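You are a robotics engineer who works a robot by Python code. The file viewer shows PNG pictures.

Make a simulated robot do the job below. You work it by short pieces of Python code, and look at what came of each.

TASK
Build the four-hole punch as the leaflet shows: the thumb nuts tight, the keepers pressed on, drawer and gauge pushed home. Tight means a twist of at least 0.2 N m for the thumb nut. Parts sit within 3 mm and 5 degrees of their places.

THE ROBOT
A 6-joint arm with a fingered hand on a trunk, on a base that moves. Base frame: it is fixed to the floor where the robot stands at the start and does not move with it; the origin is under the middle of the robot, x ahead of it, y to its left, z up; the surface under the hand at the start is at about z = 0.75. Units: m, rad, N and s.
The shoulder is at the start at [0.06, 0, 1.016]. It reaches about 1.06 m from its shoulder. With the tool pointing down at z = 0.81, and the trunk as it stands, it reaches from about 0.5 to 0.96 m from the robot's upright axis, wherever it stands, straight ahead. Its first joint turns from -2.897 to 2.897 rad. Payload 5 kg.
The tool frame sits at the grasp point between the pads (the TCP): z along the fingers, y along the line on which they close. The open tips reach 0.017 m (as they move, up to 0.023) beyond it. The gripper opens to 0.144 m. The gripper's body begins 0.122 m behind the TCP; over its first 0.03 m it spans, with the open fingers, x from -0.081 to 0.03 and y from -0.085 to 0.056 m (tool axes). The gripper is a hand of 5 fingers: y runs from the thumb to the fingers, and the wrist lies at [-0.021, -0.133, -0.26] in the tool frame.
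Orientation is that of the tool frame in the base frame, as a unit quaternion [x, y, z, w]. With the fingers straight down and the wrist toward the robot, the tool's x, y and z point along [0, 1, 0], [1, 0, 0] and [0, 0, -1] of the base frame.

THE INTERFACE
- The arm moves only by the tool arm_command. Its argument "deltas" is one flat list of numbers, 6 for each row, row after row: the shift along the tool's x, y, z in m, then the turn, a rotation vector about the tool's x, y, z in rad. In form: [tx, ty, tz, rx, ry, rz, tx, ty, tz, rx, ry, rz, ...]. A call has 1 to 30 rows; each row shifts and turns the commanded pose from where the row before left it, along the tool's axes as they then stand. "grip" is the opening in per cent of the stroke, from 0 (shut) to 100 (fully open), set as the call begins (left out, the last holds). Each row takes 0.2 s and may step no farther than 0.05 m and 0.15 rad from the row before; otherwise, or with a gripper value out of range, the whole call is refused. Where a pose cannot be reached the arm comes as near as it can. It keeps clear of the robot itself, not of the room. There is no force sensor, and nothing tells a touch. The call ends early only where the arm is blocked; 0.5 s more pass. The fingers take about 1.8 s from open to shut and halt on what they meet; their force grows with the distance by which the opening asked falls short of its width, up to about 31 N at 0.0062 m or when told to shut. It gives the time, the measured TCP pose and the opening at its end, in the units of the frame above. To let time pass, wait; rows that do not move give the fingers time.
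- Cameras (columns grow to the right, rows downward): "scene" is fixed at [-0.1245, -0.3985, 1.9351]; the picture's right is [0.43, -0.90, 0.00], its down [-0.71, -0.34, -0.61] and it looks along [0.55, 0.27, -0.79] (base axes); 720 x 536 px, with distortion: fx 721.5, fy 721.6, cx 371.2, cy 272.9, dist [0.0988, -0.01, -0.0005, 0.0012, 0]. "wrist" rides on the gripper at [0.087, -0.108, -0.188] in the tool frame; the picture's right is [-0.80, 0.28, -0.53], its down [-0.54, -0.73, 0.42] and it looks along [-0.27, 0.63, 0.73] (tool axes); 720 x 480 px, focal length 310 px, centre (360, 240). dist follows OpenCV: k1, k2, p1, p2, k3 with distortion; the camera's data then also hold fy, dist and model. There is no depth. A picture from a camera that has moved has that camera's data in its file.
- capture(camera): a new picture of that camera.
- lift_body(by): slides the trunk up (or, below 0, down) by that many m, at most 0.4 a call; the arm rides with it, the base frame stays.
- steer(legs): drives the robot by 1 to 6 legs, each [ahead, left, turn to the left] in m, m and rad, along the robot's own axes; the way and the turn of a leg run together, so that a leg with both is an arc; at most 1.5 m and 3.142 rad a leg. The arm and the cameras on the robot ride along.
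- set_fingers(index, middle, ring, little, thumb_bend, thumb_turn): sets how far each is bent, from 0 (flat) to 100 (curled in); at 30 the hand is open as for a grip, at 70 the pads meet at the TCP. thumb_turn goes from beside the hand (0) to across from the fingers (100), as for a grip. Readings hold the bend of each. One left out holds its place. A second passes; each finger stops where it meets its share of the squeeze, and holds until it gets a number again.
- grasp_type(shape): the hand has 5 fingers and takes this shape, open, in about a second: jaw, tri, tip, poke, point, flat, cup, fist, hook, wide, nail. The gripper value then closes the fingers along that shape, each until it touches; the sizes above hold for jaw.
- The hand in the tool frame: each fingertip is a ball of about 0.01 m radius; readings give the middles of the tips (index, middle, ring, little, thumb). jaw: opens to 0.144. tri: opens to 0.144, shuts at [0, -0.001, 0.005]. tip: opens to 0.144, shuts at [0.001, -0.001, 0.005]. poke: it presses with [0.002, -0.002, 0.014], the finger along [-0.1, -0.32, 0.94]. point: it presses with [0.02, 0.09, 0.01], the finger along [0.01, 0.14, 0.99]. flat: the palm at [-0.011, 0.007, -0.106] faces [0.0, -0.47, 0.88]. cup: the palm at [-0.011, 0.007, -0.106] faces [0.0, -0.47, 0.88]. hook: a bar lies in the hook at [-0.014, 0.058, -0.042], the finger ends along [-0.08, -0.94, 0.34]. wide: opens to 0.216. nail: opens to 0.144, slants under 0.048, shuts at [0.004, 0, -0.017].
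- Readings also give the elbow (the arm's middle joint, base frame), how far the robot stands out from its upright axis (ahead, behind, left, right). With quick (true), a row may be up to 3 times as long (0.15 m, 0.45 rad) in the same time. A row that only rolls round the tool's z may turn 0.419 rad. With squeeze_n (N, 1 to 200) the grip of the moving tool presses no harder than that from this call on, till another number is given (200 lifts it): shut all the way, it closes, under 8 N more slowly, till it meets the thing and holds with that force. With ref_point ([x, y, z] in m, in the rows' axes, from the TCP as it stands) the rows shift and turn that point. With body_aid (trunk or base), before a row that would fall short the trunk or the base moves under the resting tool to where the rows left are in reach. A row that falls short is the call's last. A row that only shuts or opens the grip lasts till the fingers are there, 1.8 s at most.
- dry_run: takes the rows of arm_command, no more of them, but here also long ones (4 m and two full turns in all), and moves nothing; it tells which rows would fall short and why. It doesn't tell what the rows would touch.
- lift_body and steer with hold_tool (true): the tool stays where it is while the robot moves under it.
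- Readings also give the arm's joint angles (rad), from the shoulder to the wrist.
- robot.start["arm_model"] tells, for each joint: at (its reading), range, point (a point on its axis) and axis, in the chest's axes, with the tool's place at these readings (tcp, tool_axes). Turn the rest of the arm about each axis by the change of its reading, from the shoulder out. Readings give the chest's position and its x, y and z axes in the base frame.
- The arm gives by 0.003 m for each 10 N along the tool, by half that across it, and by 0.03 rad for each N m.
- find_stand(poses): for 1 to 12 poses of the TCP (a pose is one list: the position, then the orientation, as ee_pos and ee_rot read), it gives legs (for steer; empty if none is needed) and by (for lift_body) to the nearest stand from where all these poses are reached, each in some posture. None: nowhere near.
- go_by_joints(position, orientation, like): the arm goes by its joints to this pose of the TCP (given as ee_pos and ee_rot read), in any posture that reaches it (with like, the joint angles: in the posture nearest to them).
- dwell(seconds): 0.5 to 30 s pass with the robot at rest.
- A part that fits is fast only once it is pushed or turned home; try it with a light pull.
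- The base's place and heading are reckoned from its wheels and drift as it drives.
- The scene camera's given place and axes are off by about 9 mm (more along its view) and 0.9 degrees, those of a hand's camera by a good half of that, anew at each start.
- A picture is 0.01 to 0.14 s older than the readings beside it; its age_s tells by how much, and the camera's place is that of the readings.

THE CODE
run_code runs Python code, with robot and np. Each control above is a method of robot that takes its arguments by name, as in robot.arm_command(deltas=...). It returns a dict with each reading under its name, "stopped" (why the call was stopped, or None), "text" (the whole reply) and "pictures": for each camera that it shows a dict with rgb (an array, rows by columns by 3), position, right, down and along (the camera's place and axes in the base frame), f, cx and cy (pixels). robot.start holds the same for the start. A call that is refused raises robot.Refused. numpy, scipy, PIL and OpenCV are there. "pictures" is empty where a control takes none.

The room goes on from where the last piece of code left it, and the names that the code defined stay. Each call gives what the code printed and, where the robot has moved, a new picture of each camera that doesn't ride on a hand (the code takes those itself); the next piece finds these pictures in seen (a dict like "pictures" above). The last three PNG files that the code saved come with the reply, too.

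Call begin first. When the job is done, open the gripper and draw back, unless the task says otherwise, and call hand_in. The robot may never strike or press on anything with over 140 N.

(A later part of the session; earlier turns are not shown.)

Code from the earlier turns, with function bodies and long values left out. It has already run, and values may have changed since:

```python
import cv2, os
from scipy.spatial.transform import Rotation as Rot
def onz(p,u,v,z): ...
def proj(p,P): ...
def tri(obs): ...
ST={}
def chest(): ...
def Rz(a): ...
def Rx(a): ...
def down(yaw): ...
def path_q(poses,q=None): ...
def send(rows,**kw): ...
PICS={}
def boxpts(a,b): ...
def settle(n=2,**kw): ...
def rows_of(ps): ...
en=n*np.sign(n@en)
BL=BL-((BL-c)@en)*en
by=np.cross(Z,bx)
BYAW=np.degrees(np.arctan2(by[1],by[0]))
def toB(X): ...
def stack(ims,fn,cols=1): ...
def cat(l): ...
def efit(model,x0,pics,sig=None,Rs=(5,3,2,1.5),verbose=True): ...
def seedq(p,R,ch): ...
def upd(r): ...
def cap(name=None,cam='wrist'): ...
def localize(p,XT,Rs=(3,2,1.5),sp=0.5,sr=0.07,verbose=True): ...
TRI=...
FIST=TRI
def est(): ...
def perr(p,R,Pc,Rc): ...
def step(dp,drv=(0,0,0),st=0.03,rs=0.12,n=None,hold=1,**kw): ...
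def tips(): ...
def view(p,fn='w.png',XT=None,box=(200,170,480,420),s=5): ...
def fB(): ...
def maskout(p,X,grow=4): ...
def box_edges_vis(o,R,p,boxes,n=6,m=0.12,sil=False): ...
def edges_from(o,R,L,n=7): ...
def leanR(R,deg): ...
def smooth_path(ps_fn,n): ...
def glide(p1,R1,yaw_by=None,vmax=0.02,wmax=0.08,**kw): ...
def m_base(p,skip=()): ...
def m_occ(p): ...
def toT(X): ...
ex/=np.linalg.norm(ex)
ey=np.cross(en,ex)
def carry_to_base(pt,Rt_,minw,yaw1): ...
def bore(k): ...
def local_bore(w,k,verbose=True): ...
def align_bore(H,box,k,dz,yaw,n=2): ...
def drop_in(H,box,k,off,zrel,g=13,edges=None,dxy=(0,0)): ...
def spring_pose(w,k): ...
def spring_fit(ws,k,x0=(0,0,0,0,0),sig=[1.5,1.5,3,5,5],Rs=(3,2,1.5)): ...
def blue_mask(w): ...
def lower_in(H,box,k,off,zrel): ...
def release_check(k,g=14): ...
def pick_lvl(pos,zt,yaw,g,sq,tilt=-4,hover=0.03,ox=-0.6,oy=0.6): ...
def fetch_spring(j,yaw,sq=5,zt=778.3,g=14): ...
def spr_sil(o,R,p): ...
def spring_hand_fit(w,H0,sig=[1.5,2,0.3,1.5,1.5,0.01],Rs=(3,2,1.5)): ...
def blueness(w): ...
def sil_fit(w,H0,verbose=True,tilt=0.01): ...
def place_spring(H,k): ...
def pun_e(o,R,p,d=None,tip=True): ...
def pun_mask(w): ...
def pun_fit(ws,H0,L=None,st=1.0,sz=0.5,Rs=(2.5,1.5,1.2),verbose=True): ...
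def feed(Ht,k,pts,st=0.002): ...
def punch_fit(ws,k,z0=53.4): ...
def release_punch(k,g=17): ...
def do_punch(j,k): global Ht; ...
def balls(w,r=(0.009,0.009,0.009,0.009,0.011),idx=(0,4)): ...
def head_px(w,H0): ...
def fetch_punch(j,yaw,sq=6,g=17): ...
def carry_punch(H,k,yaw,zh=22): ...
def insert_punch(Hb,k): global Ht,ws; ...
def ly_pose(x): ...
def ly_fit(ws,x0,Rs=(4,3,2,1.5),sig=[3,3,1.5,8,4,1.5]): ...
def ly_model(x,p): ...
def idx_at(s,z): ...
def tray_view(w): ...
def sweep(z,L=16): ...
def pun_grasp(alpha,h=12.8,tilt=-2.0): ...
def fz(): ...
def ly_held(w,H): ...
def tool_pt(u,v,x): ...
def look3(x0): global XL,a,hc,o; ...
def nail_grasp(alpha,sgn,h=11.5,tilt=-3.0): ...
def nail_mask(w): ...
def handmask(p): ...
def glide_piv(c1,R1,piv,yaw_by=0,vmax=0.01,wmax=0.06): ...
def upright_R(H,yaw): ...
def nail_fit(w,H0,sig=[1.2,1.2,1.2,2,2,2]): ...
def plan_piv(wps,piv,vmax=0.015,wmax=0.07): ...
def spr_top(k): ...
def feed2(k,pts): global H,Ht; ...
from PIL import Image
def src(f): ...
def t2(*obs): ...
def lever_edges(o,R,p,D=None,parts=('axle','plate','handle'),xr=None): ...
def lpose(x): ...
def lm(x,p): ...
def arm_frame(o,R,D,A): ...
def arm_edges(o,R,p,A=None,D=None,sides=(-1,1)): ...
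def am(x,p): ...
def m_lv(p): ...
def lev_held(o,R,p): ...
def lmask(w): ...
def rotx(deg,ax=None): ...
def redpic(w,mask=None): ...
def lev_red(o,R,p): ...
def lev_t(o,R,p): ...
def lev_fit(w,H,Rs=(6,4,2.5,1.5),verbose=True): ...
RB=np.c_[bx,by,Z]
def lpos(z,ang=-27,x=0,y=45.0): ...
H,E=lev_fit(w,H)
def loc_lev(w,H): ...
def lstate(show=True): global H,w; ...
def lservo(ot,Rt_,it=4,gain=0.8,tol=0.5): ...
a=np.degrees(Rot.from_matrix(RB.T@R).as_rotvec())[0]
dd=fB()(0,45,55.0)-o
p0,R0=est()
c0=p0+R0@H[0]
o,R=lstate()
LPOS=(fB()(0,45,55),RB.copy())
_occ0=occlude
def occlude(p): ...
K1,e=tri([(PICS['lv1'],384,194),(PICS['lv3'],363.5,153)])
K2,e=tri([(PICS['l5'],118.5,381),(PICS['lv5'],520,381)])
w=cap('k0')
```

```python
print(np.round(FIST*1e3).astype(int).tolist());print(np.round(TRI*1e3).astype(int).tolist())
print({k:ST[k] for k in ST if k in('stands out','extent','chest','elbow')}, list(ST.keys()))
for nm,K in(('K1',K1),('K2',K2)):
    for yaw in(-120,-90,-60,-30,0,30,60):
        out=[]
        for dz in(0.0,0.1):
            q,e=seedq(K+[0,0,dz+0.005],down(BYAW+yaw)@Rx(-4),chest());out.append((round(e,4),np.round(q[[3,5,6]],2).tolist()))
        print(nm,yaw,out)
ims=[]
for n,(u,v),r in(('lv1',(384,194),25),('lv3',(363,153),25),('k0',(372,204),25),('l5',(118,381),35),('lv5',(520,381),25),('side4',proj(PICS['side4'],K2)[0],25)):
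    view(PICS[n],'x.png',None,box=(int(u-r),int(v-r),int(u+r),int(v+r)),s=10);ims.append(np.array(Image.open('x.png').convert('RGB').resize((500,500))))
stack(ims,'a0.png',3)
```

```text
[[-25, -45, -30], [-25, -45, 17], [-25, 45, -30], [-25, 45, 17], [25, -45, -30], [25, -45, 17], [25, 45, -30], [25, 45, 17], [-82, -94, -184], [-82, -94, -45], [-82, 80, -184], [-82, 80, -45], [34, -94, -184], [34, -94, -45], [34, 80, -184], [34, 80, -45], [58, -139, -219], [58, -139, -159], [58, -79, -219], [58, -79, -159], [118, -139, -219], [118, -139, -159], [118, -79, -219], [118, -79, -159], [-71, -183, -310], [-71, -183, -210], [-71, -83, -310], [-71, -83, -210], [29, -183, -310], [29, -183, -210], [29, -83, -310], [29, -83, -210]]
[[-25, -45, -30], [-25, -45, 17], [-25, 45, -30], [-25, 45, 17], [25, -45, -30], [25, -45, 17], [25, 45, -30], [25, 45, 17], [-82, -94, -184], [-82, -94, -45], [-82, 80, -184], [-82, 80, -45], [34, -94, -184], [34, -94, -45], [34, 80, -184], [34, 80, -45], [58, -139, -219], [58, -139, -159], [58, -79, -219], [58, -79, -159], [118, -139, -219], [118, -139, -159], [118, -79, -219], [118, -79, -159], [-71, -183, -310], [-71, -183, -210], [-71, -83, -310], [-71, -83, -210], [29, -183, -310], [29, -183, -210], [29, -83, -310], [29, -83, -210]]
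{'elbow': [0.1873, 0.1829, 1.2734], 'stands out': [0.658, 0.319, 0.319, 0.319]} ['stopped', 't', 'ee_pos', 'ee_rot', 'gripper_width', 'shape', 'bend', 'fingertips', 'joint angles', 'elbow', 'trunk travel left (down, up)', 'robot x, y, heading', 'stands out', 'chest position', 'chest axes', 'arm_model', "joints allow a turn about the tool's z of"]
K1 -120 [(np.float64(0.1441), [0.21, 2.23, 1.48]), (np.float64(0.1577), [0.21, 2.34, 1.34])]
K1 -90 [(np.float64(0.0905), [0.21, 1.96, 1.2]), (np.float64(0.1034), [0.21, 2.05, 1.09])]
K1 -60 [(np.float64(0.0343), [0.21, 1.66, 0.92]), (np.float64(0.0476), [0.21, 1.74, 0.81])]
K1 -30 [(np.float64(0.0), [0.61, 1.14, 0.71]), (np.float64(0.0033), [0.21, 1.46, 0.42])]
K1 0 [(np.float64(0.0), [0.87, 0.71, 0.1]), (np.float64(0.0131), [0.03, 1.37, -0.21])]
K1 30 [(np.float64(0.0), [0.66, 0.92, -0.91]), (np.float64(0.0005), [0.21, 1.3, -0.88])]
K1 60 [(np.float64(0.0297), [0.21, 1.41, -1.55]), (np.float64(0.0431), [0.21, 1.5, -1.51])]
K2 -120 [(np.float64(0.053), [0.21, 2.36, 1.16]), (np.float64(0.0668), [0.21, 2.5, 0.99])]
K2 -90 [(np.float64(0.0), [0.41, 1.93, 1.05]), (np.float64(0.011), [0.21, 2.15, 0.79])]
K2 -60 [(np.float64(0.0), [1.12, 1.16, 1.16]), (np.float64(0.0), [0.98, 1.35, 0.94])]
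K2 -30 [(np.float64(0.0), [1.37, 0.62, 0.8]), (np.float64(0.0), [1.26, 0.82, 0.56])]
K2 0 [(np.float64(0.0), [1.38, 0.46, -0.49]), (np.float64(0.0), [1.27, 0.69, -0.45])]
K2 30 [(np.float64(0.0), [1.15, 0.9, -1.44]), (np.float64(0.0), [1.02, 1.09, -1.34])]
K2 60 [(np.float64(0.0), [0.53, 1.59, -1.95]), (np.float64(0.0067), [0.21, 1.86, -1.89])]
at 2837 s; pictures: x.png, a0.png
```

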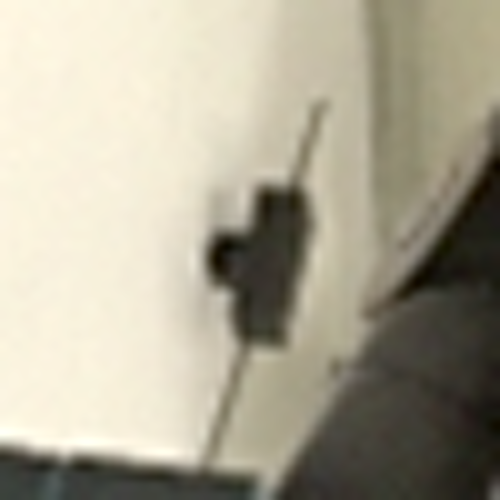

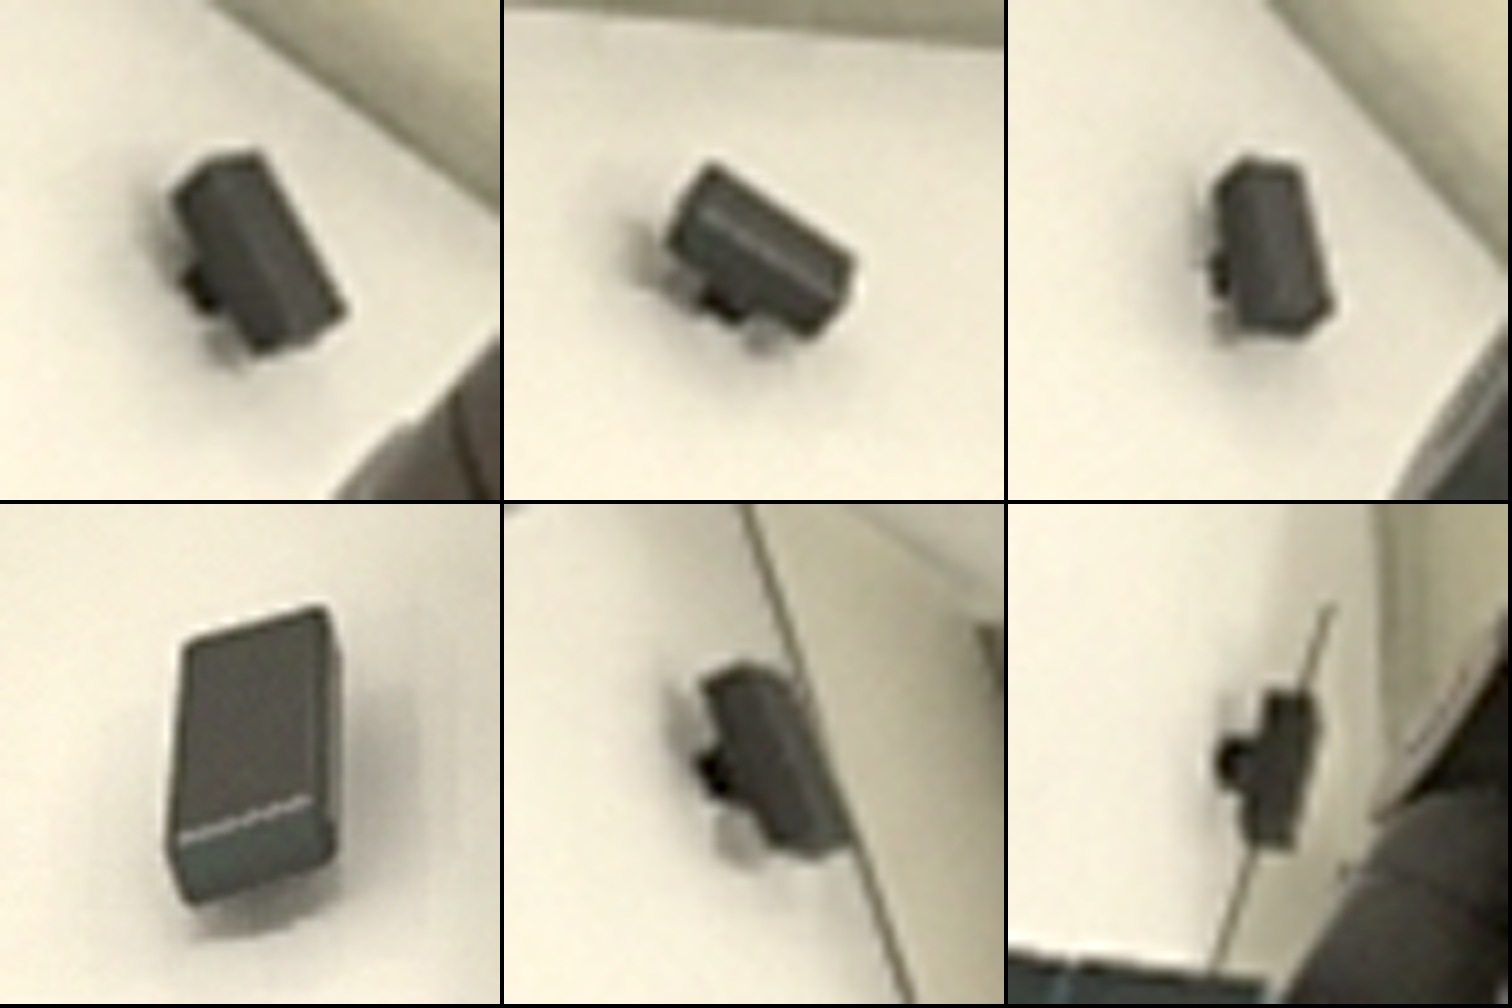

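```python
KD=dict(L=17.,W=8.,z0=8.,z1=18.,pl=5.,pw=6.)
def keep_boxes(D): return [([-D['W'],-D['L'],D['z0']],[D['W'],D['L'],D['z1']],[])]
def keep_edges(o,R,p,D=None,plug=True,n=5):
    D=D or KD
    L=box_edges_vis(o,R,p,keep_boxes(D),sil=True)
    XT=edges_from(o,R,L,n)
    if plug:
        L2=box_edges_vis(o,R,p,[([-D['pw'],-D['pl'],0],[D['pw'],D['pl'],D['z0']],[(2,1)])],sil=True)
        if L2:
            X,T=edges_from(o,R,L2,3)
            # drop points hidden by the cap
            h=cv2.convexHull(proj(p,o+boxpts(*keep_boxes(D)[0][:2])*1e-3@R.T).astype(np.float32))
            d=np.array([cv2.pointPolygonTest(h,tuple(map(float,u)),True) for u in proj(p,X)])
            X=X.copy();X[d>-0.7]=p['position']-p['along']
            XT=cat([XT,(X,T)])
    return XT
for n,pts in(('lv3',[(359.5,144.3),(373.6,154)]),('lv1',[(385,184),(393.5,200)])):
    a,b=[onz(PICS[n],u,v,0.768) for u,v in pts];print(n,np.round(toB(a)),np.round(toB(b)))
for n,pts in(('l5',[(83+18.5*.7,346+14*.7),(83+32.5*.7,346+10*.7),(83+33*.7,346+32*.7),(83+17*.7,346+35*.7)]),):
    print([np.round(toB(onz(PICS[n],u,v,0.768))) for u,v in pts])
```

```text
lv3 [176. 450.  -5.] [200. 430.  -5.]
lv1 [173. 453.  -5.] [197. 433.  -5.]
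[array([373., 373.,  -5.]), array([380., 375.,  -5.]), array([387., 357.,  -5.]), array([379., 356.,  -5.])]
at 2837 s; pictures: none, as the robot has not moved
```

```python
def grid_box(lo,hi,st=15):
    g=np.meshgrid(*[np.linspace(a,b,max(2,int(np.ceil((b-a)/st))+1)) for a,b in zip(lo,hi)]);return np.c_[[x.ravel() for x in g]].T*1e-3
HAND=np.vstack([grid_box([-12,-38,-30],[14,38,17]),grid_box([-75,-20,-70],[30,60,-28]),grid_box([-20,-70,-70],[30,-20,-28]),grid_box([-82,-90,-184],[34,58,-70]),
   grid_box([58,-139,-219],[118,-79,-159]),grid_box([-71,-183,-310],[29,-83,-184])])
def toBn(X): return (X-fB()(0,0,0))@RB*1e3
def boxdist(X,lo,hi): 
    d=np.maximum(np.maximum(np.array(lo)-X,X-np.array(hi)),0);return np.linalg.norm(d,axis=1).min()
def clear(p,R,PTS=None):
    X=p+(HAND if PTS is None else PTS)@R.T;XB=toBn(X);XL=(X-BL)@np.c_[ex,ey,en]*1e3
    return dict(wall=497-XB[:,1].max(),leaf=boxdist(XL,[0,0,-10],[425,310,0]),stand=boxdist(XB,[459,260,-25],[880,450,20]),handle=boxdist(XB,[-63,-42,57],[63,16,159]),table=XB[:,2].min()+23)
def pclear(ps): 
    c=[clear(*x) for x in ps];return {k:round(float(min(d[k] for d in c))) for k in c[0]}
def go(p1,R1,yaw_by=0,vmax=0.025,wmax=0.1,minc=8,ign=(),hold=1,**kw):
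    p0,R0=est();p1=np.array(p1,float)
    rv=Rot.from_matrix((Rz(yaw_by)@R0).T@R1).as_rotvec()
    n=int(np.ceil(1.57*max(np.linalg.norm(p1-p0)/vmax,(abs(np.radians(yaw_by))+np.linalg.norm(rv))/wmax,1)))
    ps=smooth_path(lambda t:(p0+(p1-p0)*t,Rz(yaw_by*t)@R0@Rot.from_rotvec(rv*t).as_matrix()),n)
    out=path_q(ps[1:]);qs=np.array([ST['joint angles']]+[o[0] for o in out]);e=max(o[1] for o in out);dq=np.abs(np.diff(qs,axis=0)).max()
    c=pclear(ps);print('go n',n,'e %.4f dq %.2f q5 %.2f'%(e,dq,np.abs(qs[:,5]).min()),c)
    assert e<1e-3 and dq<0.4 and all(v>=minc for k,v in c.items() if k not in ign)
    r=send(rows_of(ps)+[np.zeros(6)]*hold,**kw)
    if ST['stopped']: print('STOPPED',ST['stopped'])
    return r
KP=[]
for i,(pos,yaw,t) in enumerate((((200,375,45),-25,6),((205,400,40),15,10),((215,385,40),40,14))):
    go(fB()(*pos),down(BYAW+yaw)@Rx(-t));w=cap('k1%d'%i);KP.append(w)
ims=[]
for w in KP:
    u,v=proj(w,K1)[0];r=35;view(w,'x.png',None,box=(int(u-r),int(v-r),int(u+r),int(v+r)),s=8);ims.append(np.array(Image.open('x.png').convert('RGB').resize((500,500))))
stack(ims,'a0.png',3);view(KP[0],'a1.png',None,box=(0,0,720,480),s=2)
```

```text
go n 19 e 0.0000 dq 0.16 q5 0.65 {'wall': 58, 'leaf': 156, 'stand': 177, 'handle': 143, 'table': 47}
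go n 11 e 0.0000 dq 0.25 q5 0.46 {'wall': 25, 'leaf': 145, 'stand': 166, 'handle': 188, 'table': 40}
go n 7 e 0.0000 dq 0.23 q5 0.49 {'wall': 23, 'leaf': 99, 'stand': 132, 'handle': 205, 'table': 37}
at 2846 s; pictures: scene, x.png, a0.png, a1.png
```

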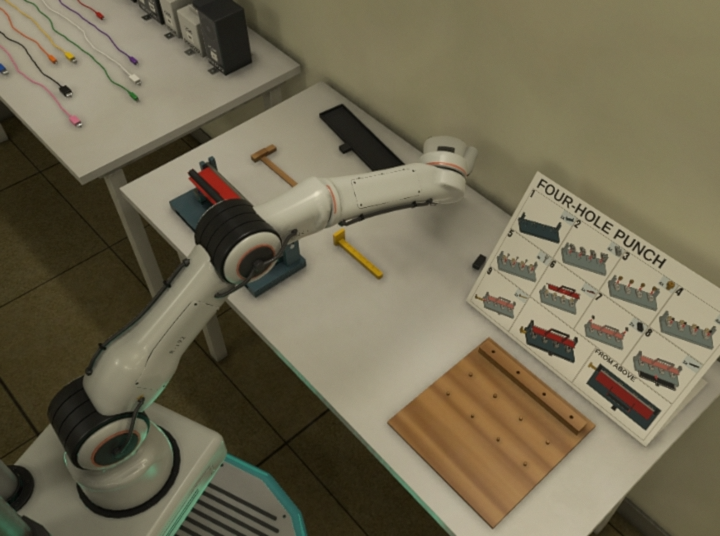

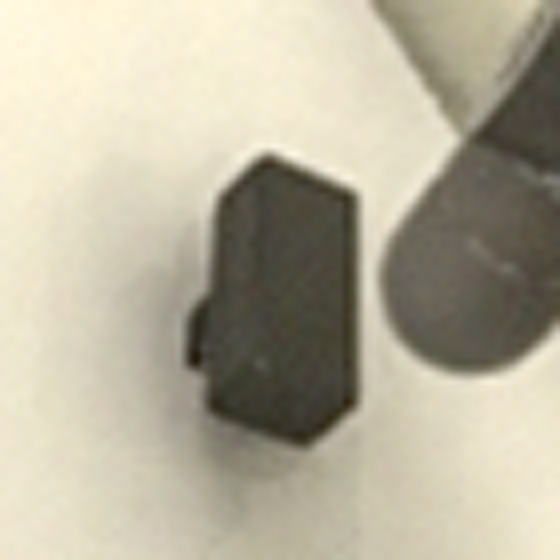

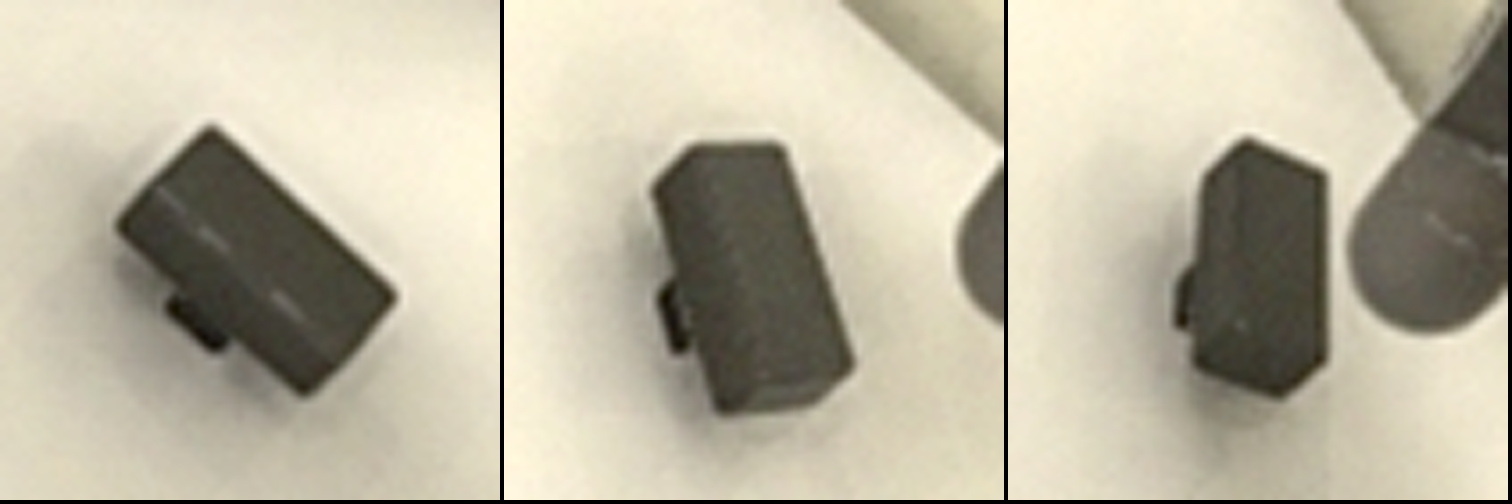

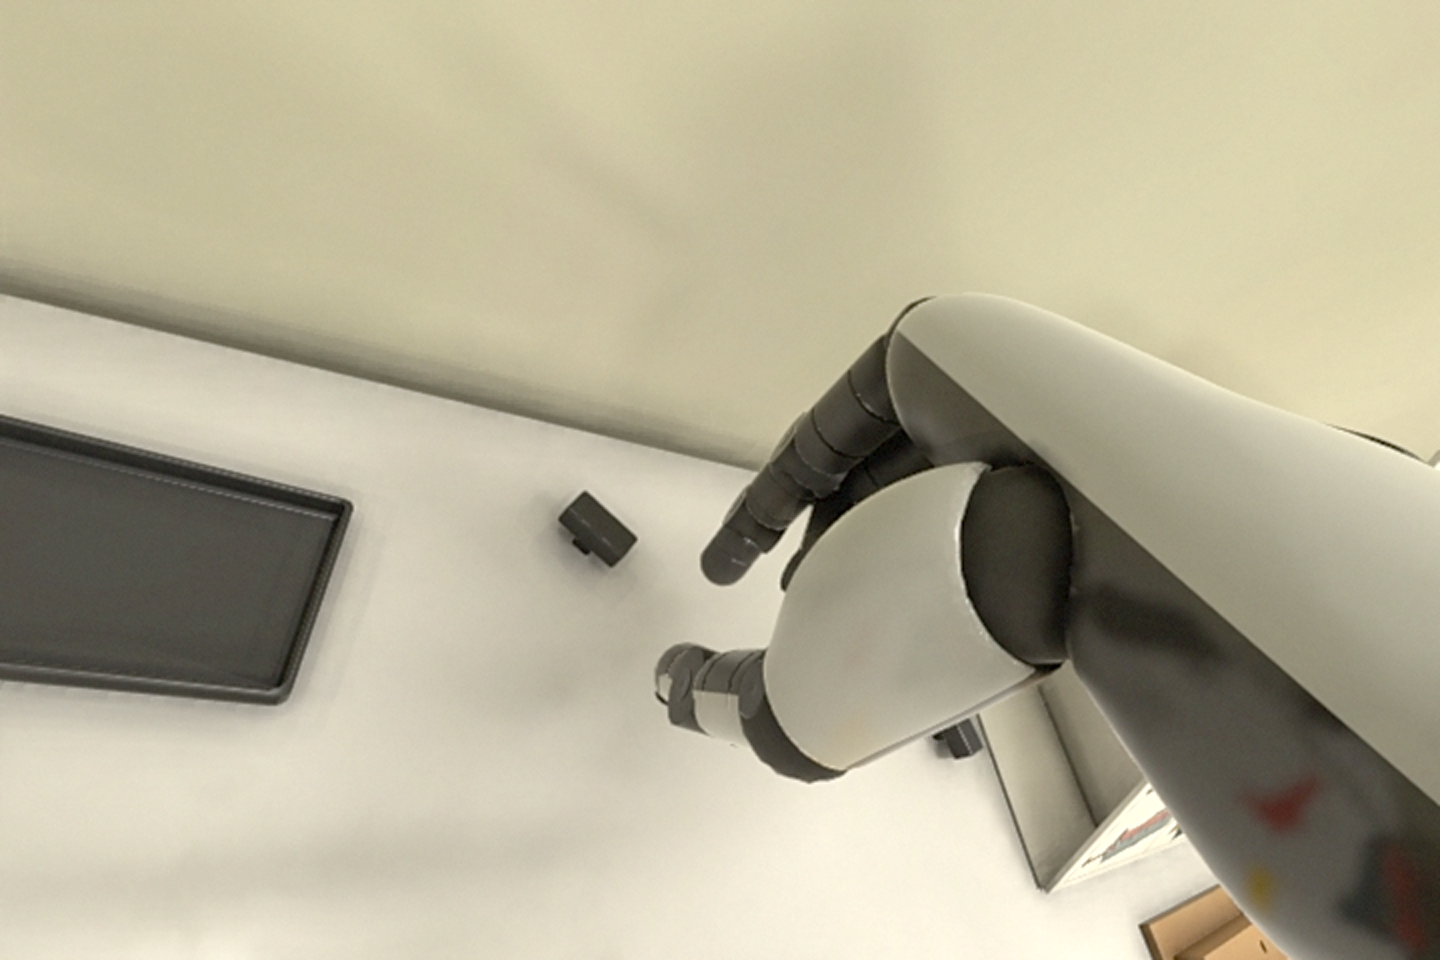

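```python
def kfit(pics,o0,yaw0,free=False,Rs=(6,4,2.5,1.5),so=0.6):
    n=len(pics);kk=list(KD)
    def un(x,p=None):
        o=o0+x[:3]*1e-3
        if p is not None:
            i=[id(q) for q in pics].index(id(p));o=o+x[10+3*i:13+3*i]*1e-3
        return o,Rz(BYAW-90+yaw0+x[3]),{k:KD[k]+v for k,v in zip(kk,x[4:10])}
    def md(x,p):
        o,R,D=un(x,p)
        return keep_edges_fixed(o,R,p,D,E[id(p)])
    x=np.zeros(10+3*n)
    for it,Rr in enumerate((Rs[:2],Rs[2:])):
        E={}
        for p in pics:
            o,R,D=un(x,p);E[id(p)]=kvis(o,R,p,D)
        xs=x.copy()
        x=xs+efit(lambda d,p:md(xs+d,p),np.zeros(len(x)),pics,sig=[8,8,0.5,10]+[2 if free else 1e-3]*6+[so]*(3*n),Rs=Rr,verbose=False)
    o,R,D=un(x);print('o',np.round(toB(o),1),'yaw',round(yaw0+x[3],1),{k:round(float(v),1) for k,v in D.items()},np.round(x[10:],1))
    return o,R,D,[md(x,p) for p in pics]
def kvis(o,R,p,D):
    # silhouette edges as unit-box coordinates, so that sizes may vary
    c=R.T@(p['position']-o)*1e3;out=[]
    bs=[([-D['W'],-D['L'],D['z0']],[D['W'],D['L'],D['z1']],[]),([-D['pw'],-D['pl'],0],[D['pw'],D['pl'],D['z0']],[(2,1)])]
    h=cv2.convexHull(proj(p,o+boxpts(*bs[0][:2])*1e-3@R.T).astype(np.float32))
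    for k,b in enumerate(bs):
        lo,hi=np.array(b[0]),np.array(b[1])
        for a_,b_ in box_edges_vis(o,R,p,[b],sil=True):
            ln=np.linalg.norm(a_-b_)
            for t in np.linspace(0.15,0.85,7 if ln>20 else 4):
                X=a_+(b_-a_)*t
                if k==1 and cv2.pointPolygonTest(h,tuple(map(float,proj(p,o+R@X*1e-3)[0])),True)>-1.0: continue
                out.append((k,(X-lo)/(hi-lo),(b_-a_)/ln))
    return out
def keep_edges_fixed(o,R,p,D,E):
    bs=np.array([([-D['W'],-D['L'],D['z0']],[D['W'],D['L'],D['z1']]),([-D['pw'],-D['pl'],0],[D['pw'],D['pl'],D['z0']])])
    X=np.array([bs[k,0]+u*(bs[k,1]-bs[k,0]) for k,u,t in E]);T=np.array([t for k,u,t in E])
    return o+X@R.T*1e-3,T@R.T
def kshow(pics,Es,c,fn='a0.png',r=35):
    ims=[]
    for w,E in zip(pics,Es):
        u,v=proj(w,c)[0];view(w,'x.png',E,box=(int(u-r),int(v-r),int(u+r),int(v+r)),s=7);ims.append(np.array(Image.open('x.png').convert('RGB')))
    stack(ims,fn,3)
Xc,e=tri([(KP[0],proj(KP[0],K1)[0][0]-35+258*.14,proj(KP[0],K1)[0][1]-35+260*.14),(KP[1],proj(KP[1],K1)[0][0]-35+250*.14,proj(KP[1],K1)[0][1]-35+275*.14),(KP[2],proj(KP[2],K1)[0][0]-35+252*.14,proj(KP[2],K1)[0][1]-35+268*.14)]);print(toB(Xc),e)
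pics=KP+[PICS['lv3'],PICS['k0']]
o,R,D,Es=kfit(pics,np.r_[Xc[:2],0.750],50,free=True,so=1.0)
kshow(pics,Es,o+[0,0,0.01])
```

```text
[180.0549 431.8888  -8.7505] [array([0.104 , 0.2267]), array([ 0.4605, -0.7654]), array([-0.5169,  0.3684])]
o [178.9 432.9 -22.7] yaw 51.6 {'L': 16.3, 'W': 7.2, 'z0': 7.9, 'z1': 19.4, 'pl': 4.4, 'pw': 5.6} [-1.   0.7  1.7 -0.9  0.4 -0.6  0.1  0.3 -0.1  0.8 -0.8  0.4  1.  -0.6  0.5]
at 2846 s; pictures: x.png, a0.png
```

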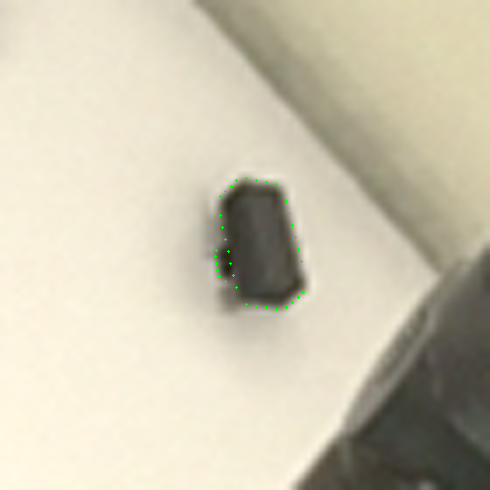

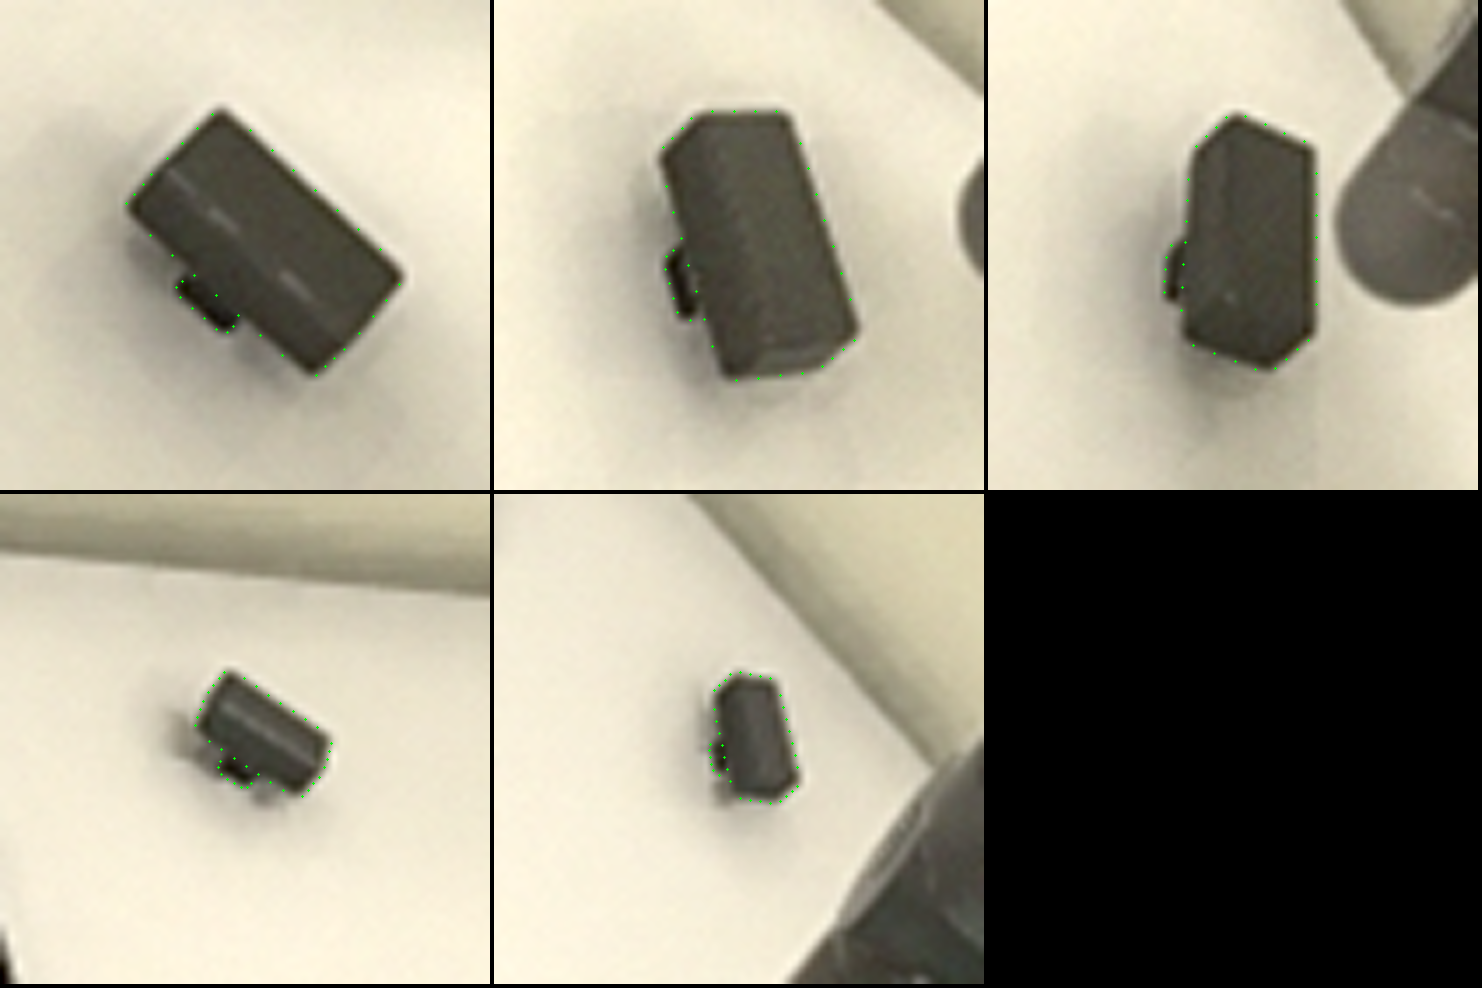

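```python
KD={k:float(v) for k,v in D.items()};KO,KR=o,R
PP_=np.array([0.0006,-0.0005,0.0049])
def kpose(KO,KR,lean,h=15.5,flip=False):
    yaw=np.degrees(np.arctan2(KR[1,1],KR[0,1]))
    Rg=leanR(down(yaw),lean)@Rx(-2);return KO+[0,0,h*1e-3]-Rg@PP_,Rg
pg,Rg=kpose(KO,KR,-18);print(np.round(Rg[:,2]@RB,2),np.round(Rg[:,1]@RB,2),seedq(pg,Rg,chest()),clear(pg,Rg))
settle(1,grip=33)
go(pg+[0,0,0.035],Rg)
w=cap('k13');print(tips(),ST['gripper_width'])
def m_keep(p,o=None,R=None):
    o=KO if o is None else o;R=KR if R is None else R
    return keep_edges_fixed(o,R,p,KD,kvis(o,R,p,KD))
view(w,'a0.png',m_keep(w),box=(260,220,440,400),s=5)
print(localize(w,m_keep(w),sp=1.0))
```

```text
[ 0.16  0.26 -0.95] [-0.79  0.61  0.03] (array([ 0.316 ,  1.0005,  0.    ,  0.7958,  0.2462,  0.826 , -1.3932]), np.float64(7.711910134308668e-14)) {'wall': np.float64(-20.743491365803266), 'leaf': np.float64(129.08847108415074), 'stand': np.float64(185.24443166989474), 'handle': np.float64(220.72889530361806), 'table': np.float64(-1.0160619773117645)}
go n 7 e 0.0000 dq 0.12 q5 0.84 {'wall': -21, 'leaf': 99, 'stand': 132, 'handle': 224, 'table': 34}
Traceback (most recent call last):
  File "code230", line 8, in <module>
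    go(pg+[0,0,0.035],Rg)
    ~~^^^^^^^^^^^^^^^^^^^
  File "code228", line 20, in go
    assert e<1e-3 and dq<0.4 and all(v>=minc for k,v in c.items() if k not in ign)
           ^^^^^^^^^^^^^^^^^^^^^^^^^^^^^^^^^^^^^^^^^^^^^^^^^^^^^^^^^^^^^^^^^^^^^^^
AssertionError
at 2847 s; pictures: scene
```

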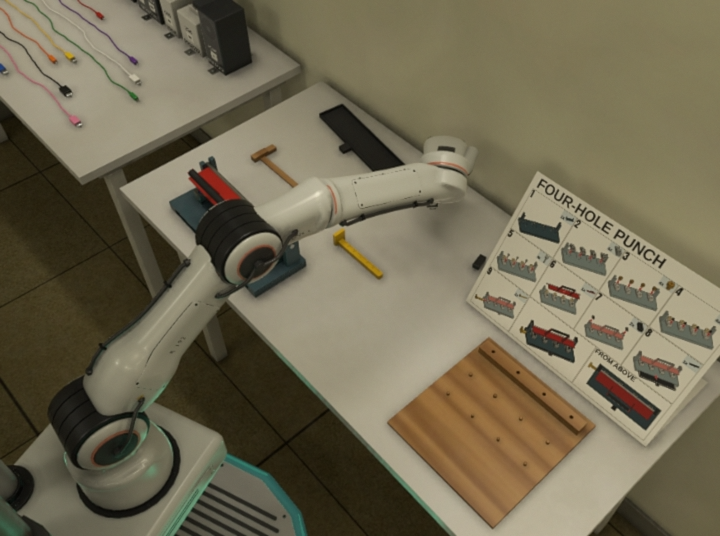

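```python
print((np.array(ST['fingertips'])*1e3).round(0),ST['bend'])
p=cap('sc',cam='scene')
u,v=proj(p,est()[0])[0];view(p,'a0.png',None,box=(int(u-70),int(v-70),int(u+90),int(v+50)),s=7)
view(KP[2],'a1.png',None,box=(0,0,720,480),s=2)
for q,uv in ((KP[0],[(0,147),(370,233)]),):
    for u,v in uv: print(np.round(toB(onz(q,u,v,0.75))))
Image.fromarray(PICS['lv4']['rgb'][0:200,220:440]).resize((880,800),Image.LANCZOS).save('a2.png')
```

```text
[[ -0.  34.   6.]
 [-12.  -5. -66.]
 [-36. -10. -78.]
 [-52. -12. -88.]
 [  0. -35.   4.]] [56.0, 93.0, 95.0, 96.0, 57.0, 100.0]
[-30. 491. -23.]
[285. 503. -23.]
at 2847 s; pictures: a0.png, a1.png, a2.png
```

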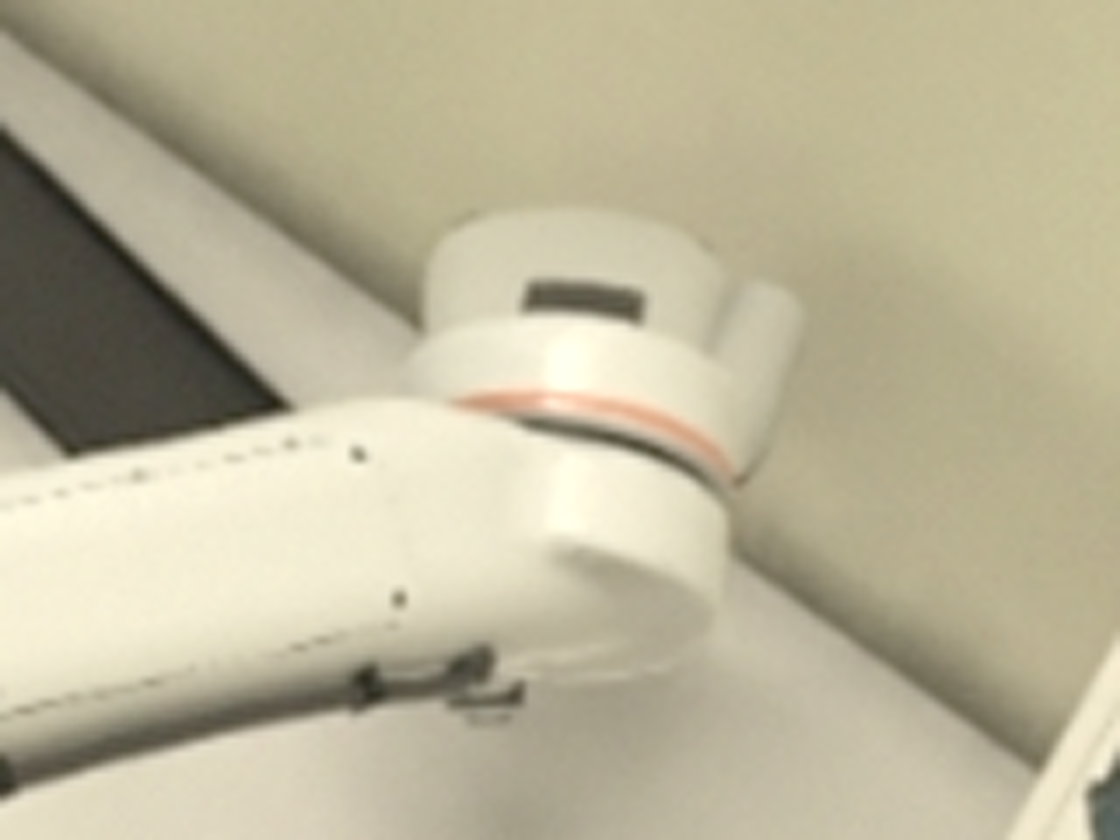

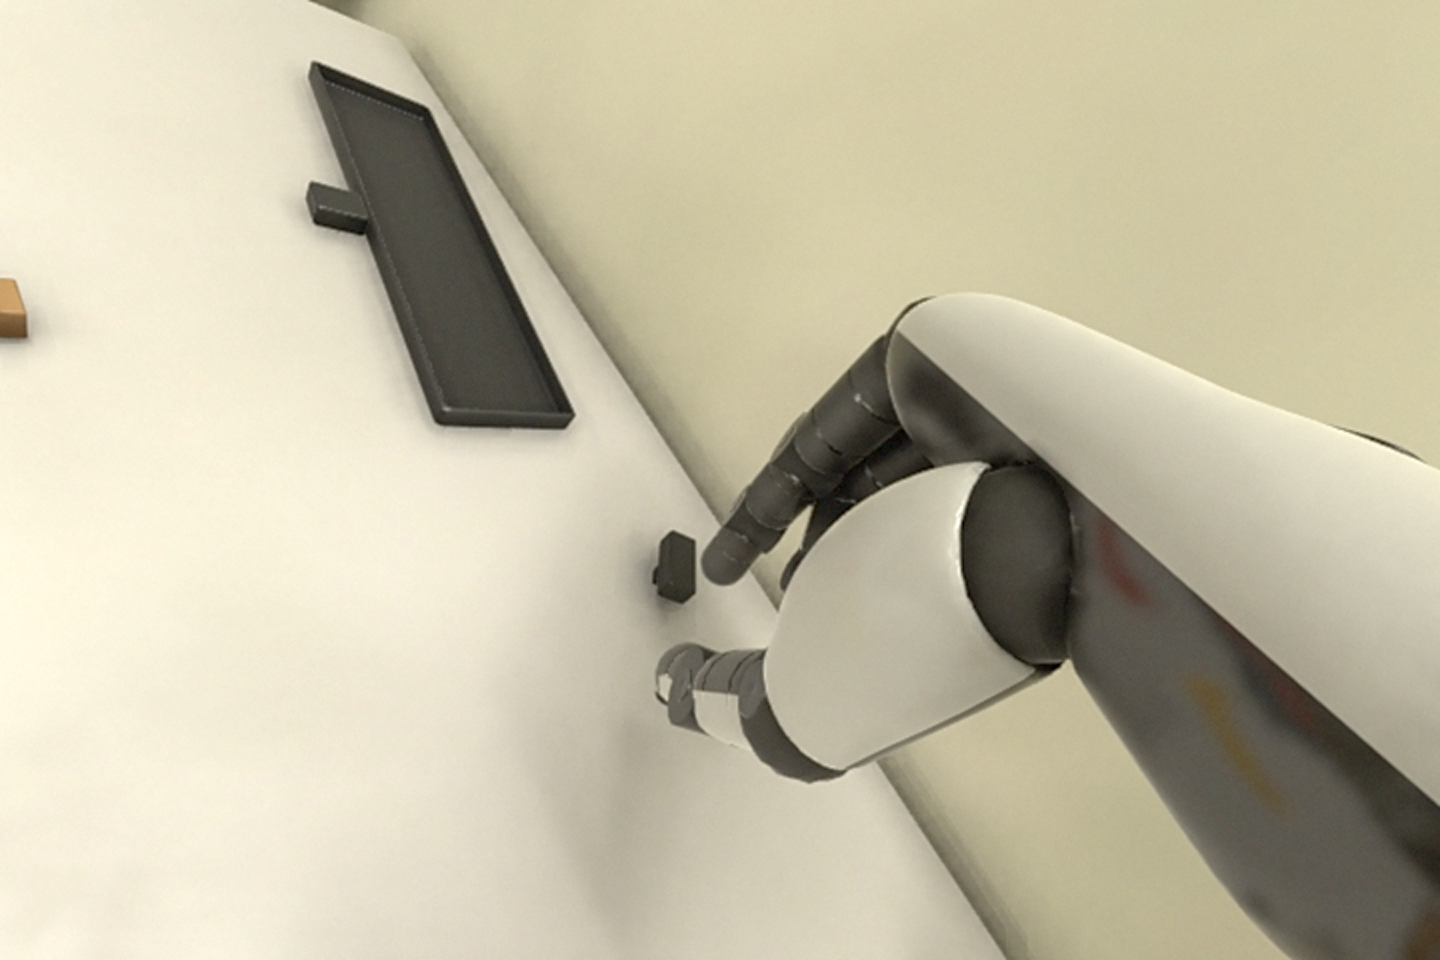

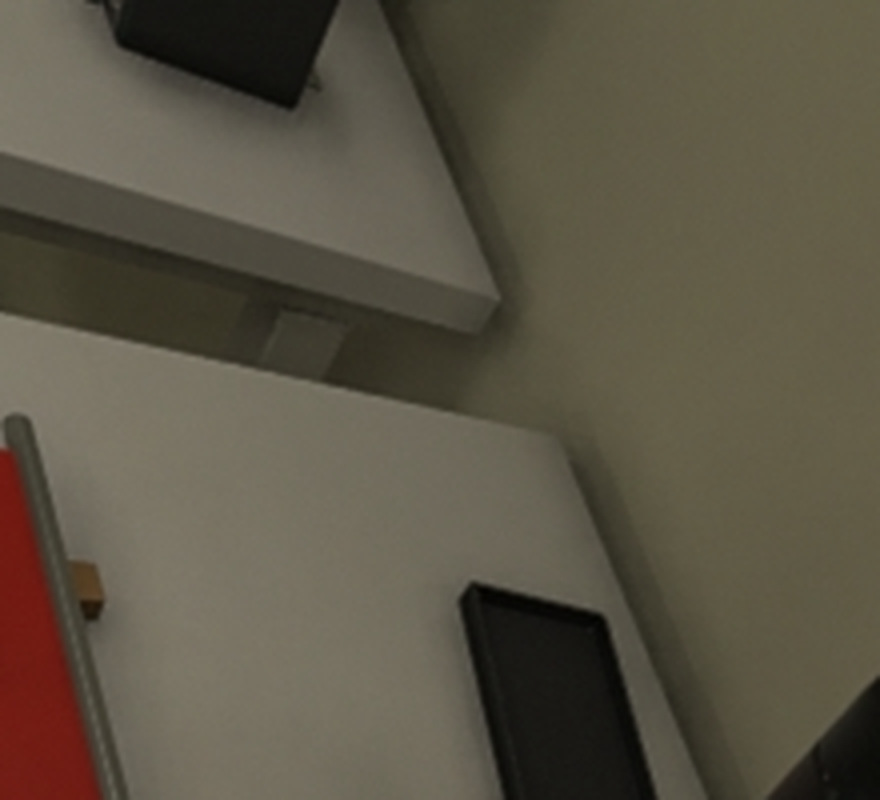

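```python
HAND=np.vstack([grid_box([-10,-34,-30],[12,34,15]),grid_box([-72,-20,-95],[0,48,-38]),grid_box([0,20,-80],[28,52,-28]),grid_box([-20,-70,-80],[30,-20,-28]),grid_box([-82,-90,-184],[32,55,-80]),
   grid_box([58,-139,-219],[118,-79,-159]),grid_box([-71,-183,-310],[29,-83,-184])])
def kpose(KO,KR,lean,h=15.5,dyaw=0,t=3):
    yaw=np.degrees(np.arctan2(KR[1,1],KR[0,1]))+dyaw
    Rg=leanR(down(yaw),lean)@Rx(-t);return KO+[0,0,h*1e-3]-Rg@PP_,Rg
pg,Rg=kpose(KO,KR,14,dyaw=-90);print(np.round(Rg[:,2]@RB,2),np.round(Rg[:,1]@RB,2),seedq(pg,Rg,chest()),clear(pg,Rg))
settle(1,grip=21)
go(fB()(195,390,45),down(BYAW-25)@Rx(-10))
go(pg+[0,0,0.03],Rg)
w=cap('k13');print(tips(),ST['gripper_width'])
def m_keep(p,o=None,R=None):
    o=KO if o is None else o;R=KR if R is None else R
    return keep_edges_fixed(o,R,p,KD,kvis(o,R,p,KD))
view(w,'a0.png',m_keep(w),box=(260,220,440,400),s=5)
print(localize(w,m_keep(w),sp=1.0))
```

```text
[-0.16  0.19 -0.97] [0.63 0.77 0.05] (array([ 0.1718,  0.9383,  0.    ,  0.9297, -0.8439,  0.8631,  1.1171]), np.float64(5.273518854774879e-12)) {'wall': np.float64(13.069169211318524), 'leaf': np.float64(149.6402962458433), 'stand': np.float64(173.13842897349474), 'handle': np.float64(211.65448146541465), 'table': np.float64(1.8181128603524748)}
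go n 18 e 0.0000 dq 0.39 q5 0.34 {'wall': 33, 'leaf': 99, 'stand': 136, 'handle': 184, 'table': 41}
go n 6 e 0.0000 dq 0.06 q5 0.85 {'wall': 13, 'leaf': 148, 'stand': 182, 'handle': 186, 'table': 32}
[[0.0, 25.3, 6.3], [-12.3, -5.4, -67.3], [0.0, -26.5, 3.2]] 0.0323
[ 1.09  0.92 -0.4   0.   -0.   -0.  ] sd [0.2  0.47 0.88 0.07 0.07 0.07] n 13 med 0.08
[ 1.086   0.9241 -0.4038  0.003  -0.0044 -0.    ]
at 2854 s; pictures: scene, a0.png
```

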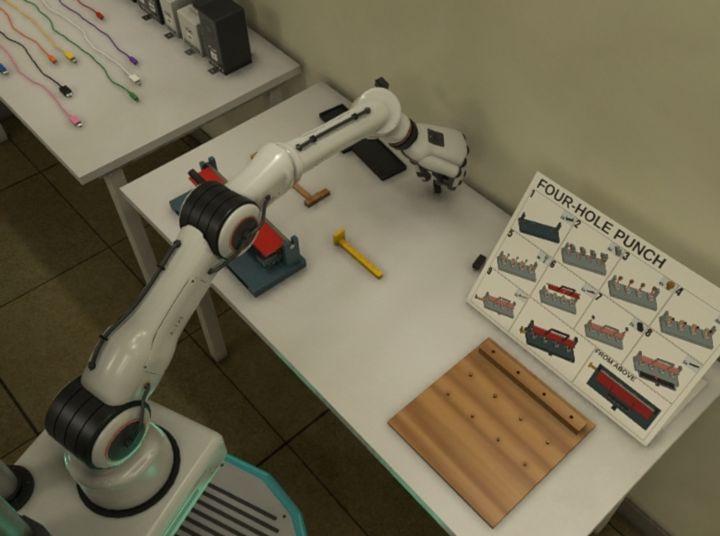

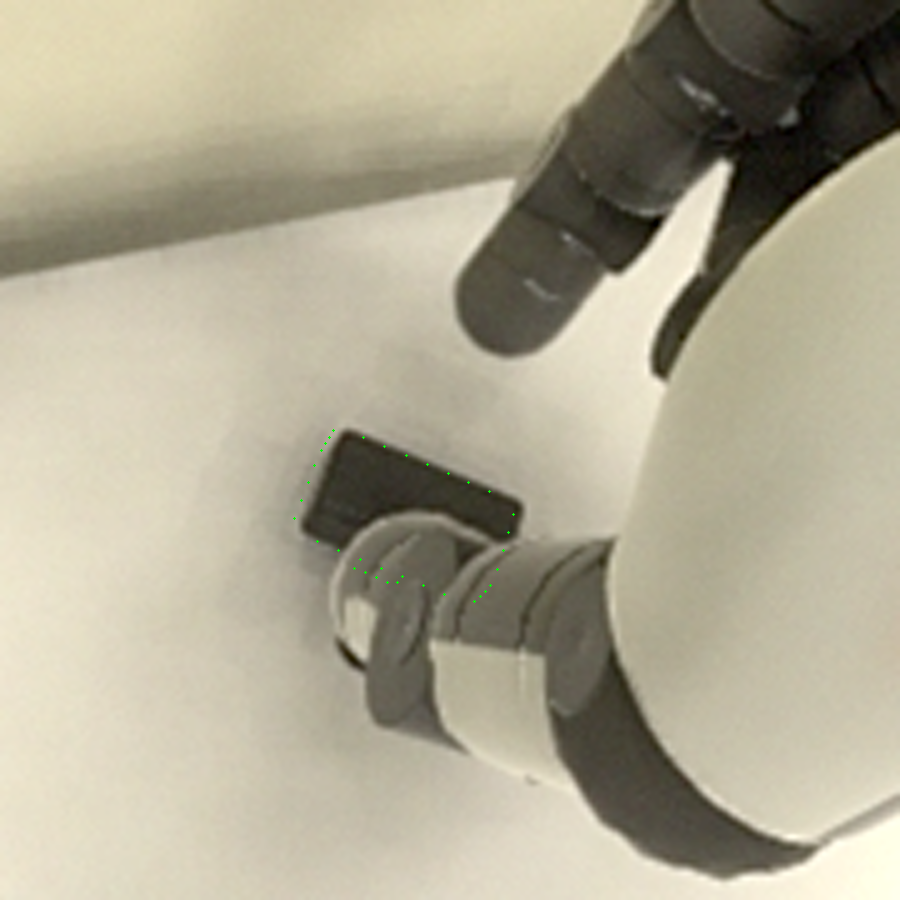

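```python
def fine2(p,R,mod,tol=0.5,tolz=0.7,it=5,gain=0.8,sp=1.0):
    cum=np.zeros(3)
    for i in range(it+1):
        w=cap('cur');x=localize(w,mod(w),sp=sp,verbose=False,Rs=(4,2.5,1.5));dp,dr=perr(p,R,w['Pt'],w['Rt'])
        if (np.linalg.norm(dp[:2])*1e3<tol and abs(dp[2])*1e3<tolz) or i==it: break
        if i>0: cum+=dp*gain
        if np.linalg.norm(cum)>0.004: print('WINDUP?');break
        step(dp*gain,dr*gain,st=0.006)
    print('fine2',i,'err B',np.round(-dp@RB*1e3,2),np.round(-np.degrees(dr),2),'vis-est',np.round(x[:3],1));return w
step(pg+[0,0,0.008]-w['Pt'],st=0.008)
w=fine2(pg+[0,0,0.008],Rg,m_keep,it=2)
step([0,0,-0.007],st=0.004)
w=fine2(pg,Rg,m_keep,it=3)
view(w,'a0.png',m_keep(w),box=(290,240,410,360),s=8)
```

```text
fine2 0 err B [-0.36 -0.33  0.68] [ 0.04  0.12 -0.16] vis-est [ 1.   0.5 -0.2]
fine2 3 err B [-0.46  0.33  0.33] [-0.14 -0.59  0.36] vis-est [ 1.   1.2 -0.9]
at 2857 s; pictures: scene, a0.png
```

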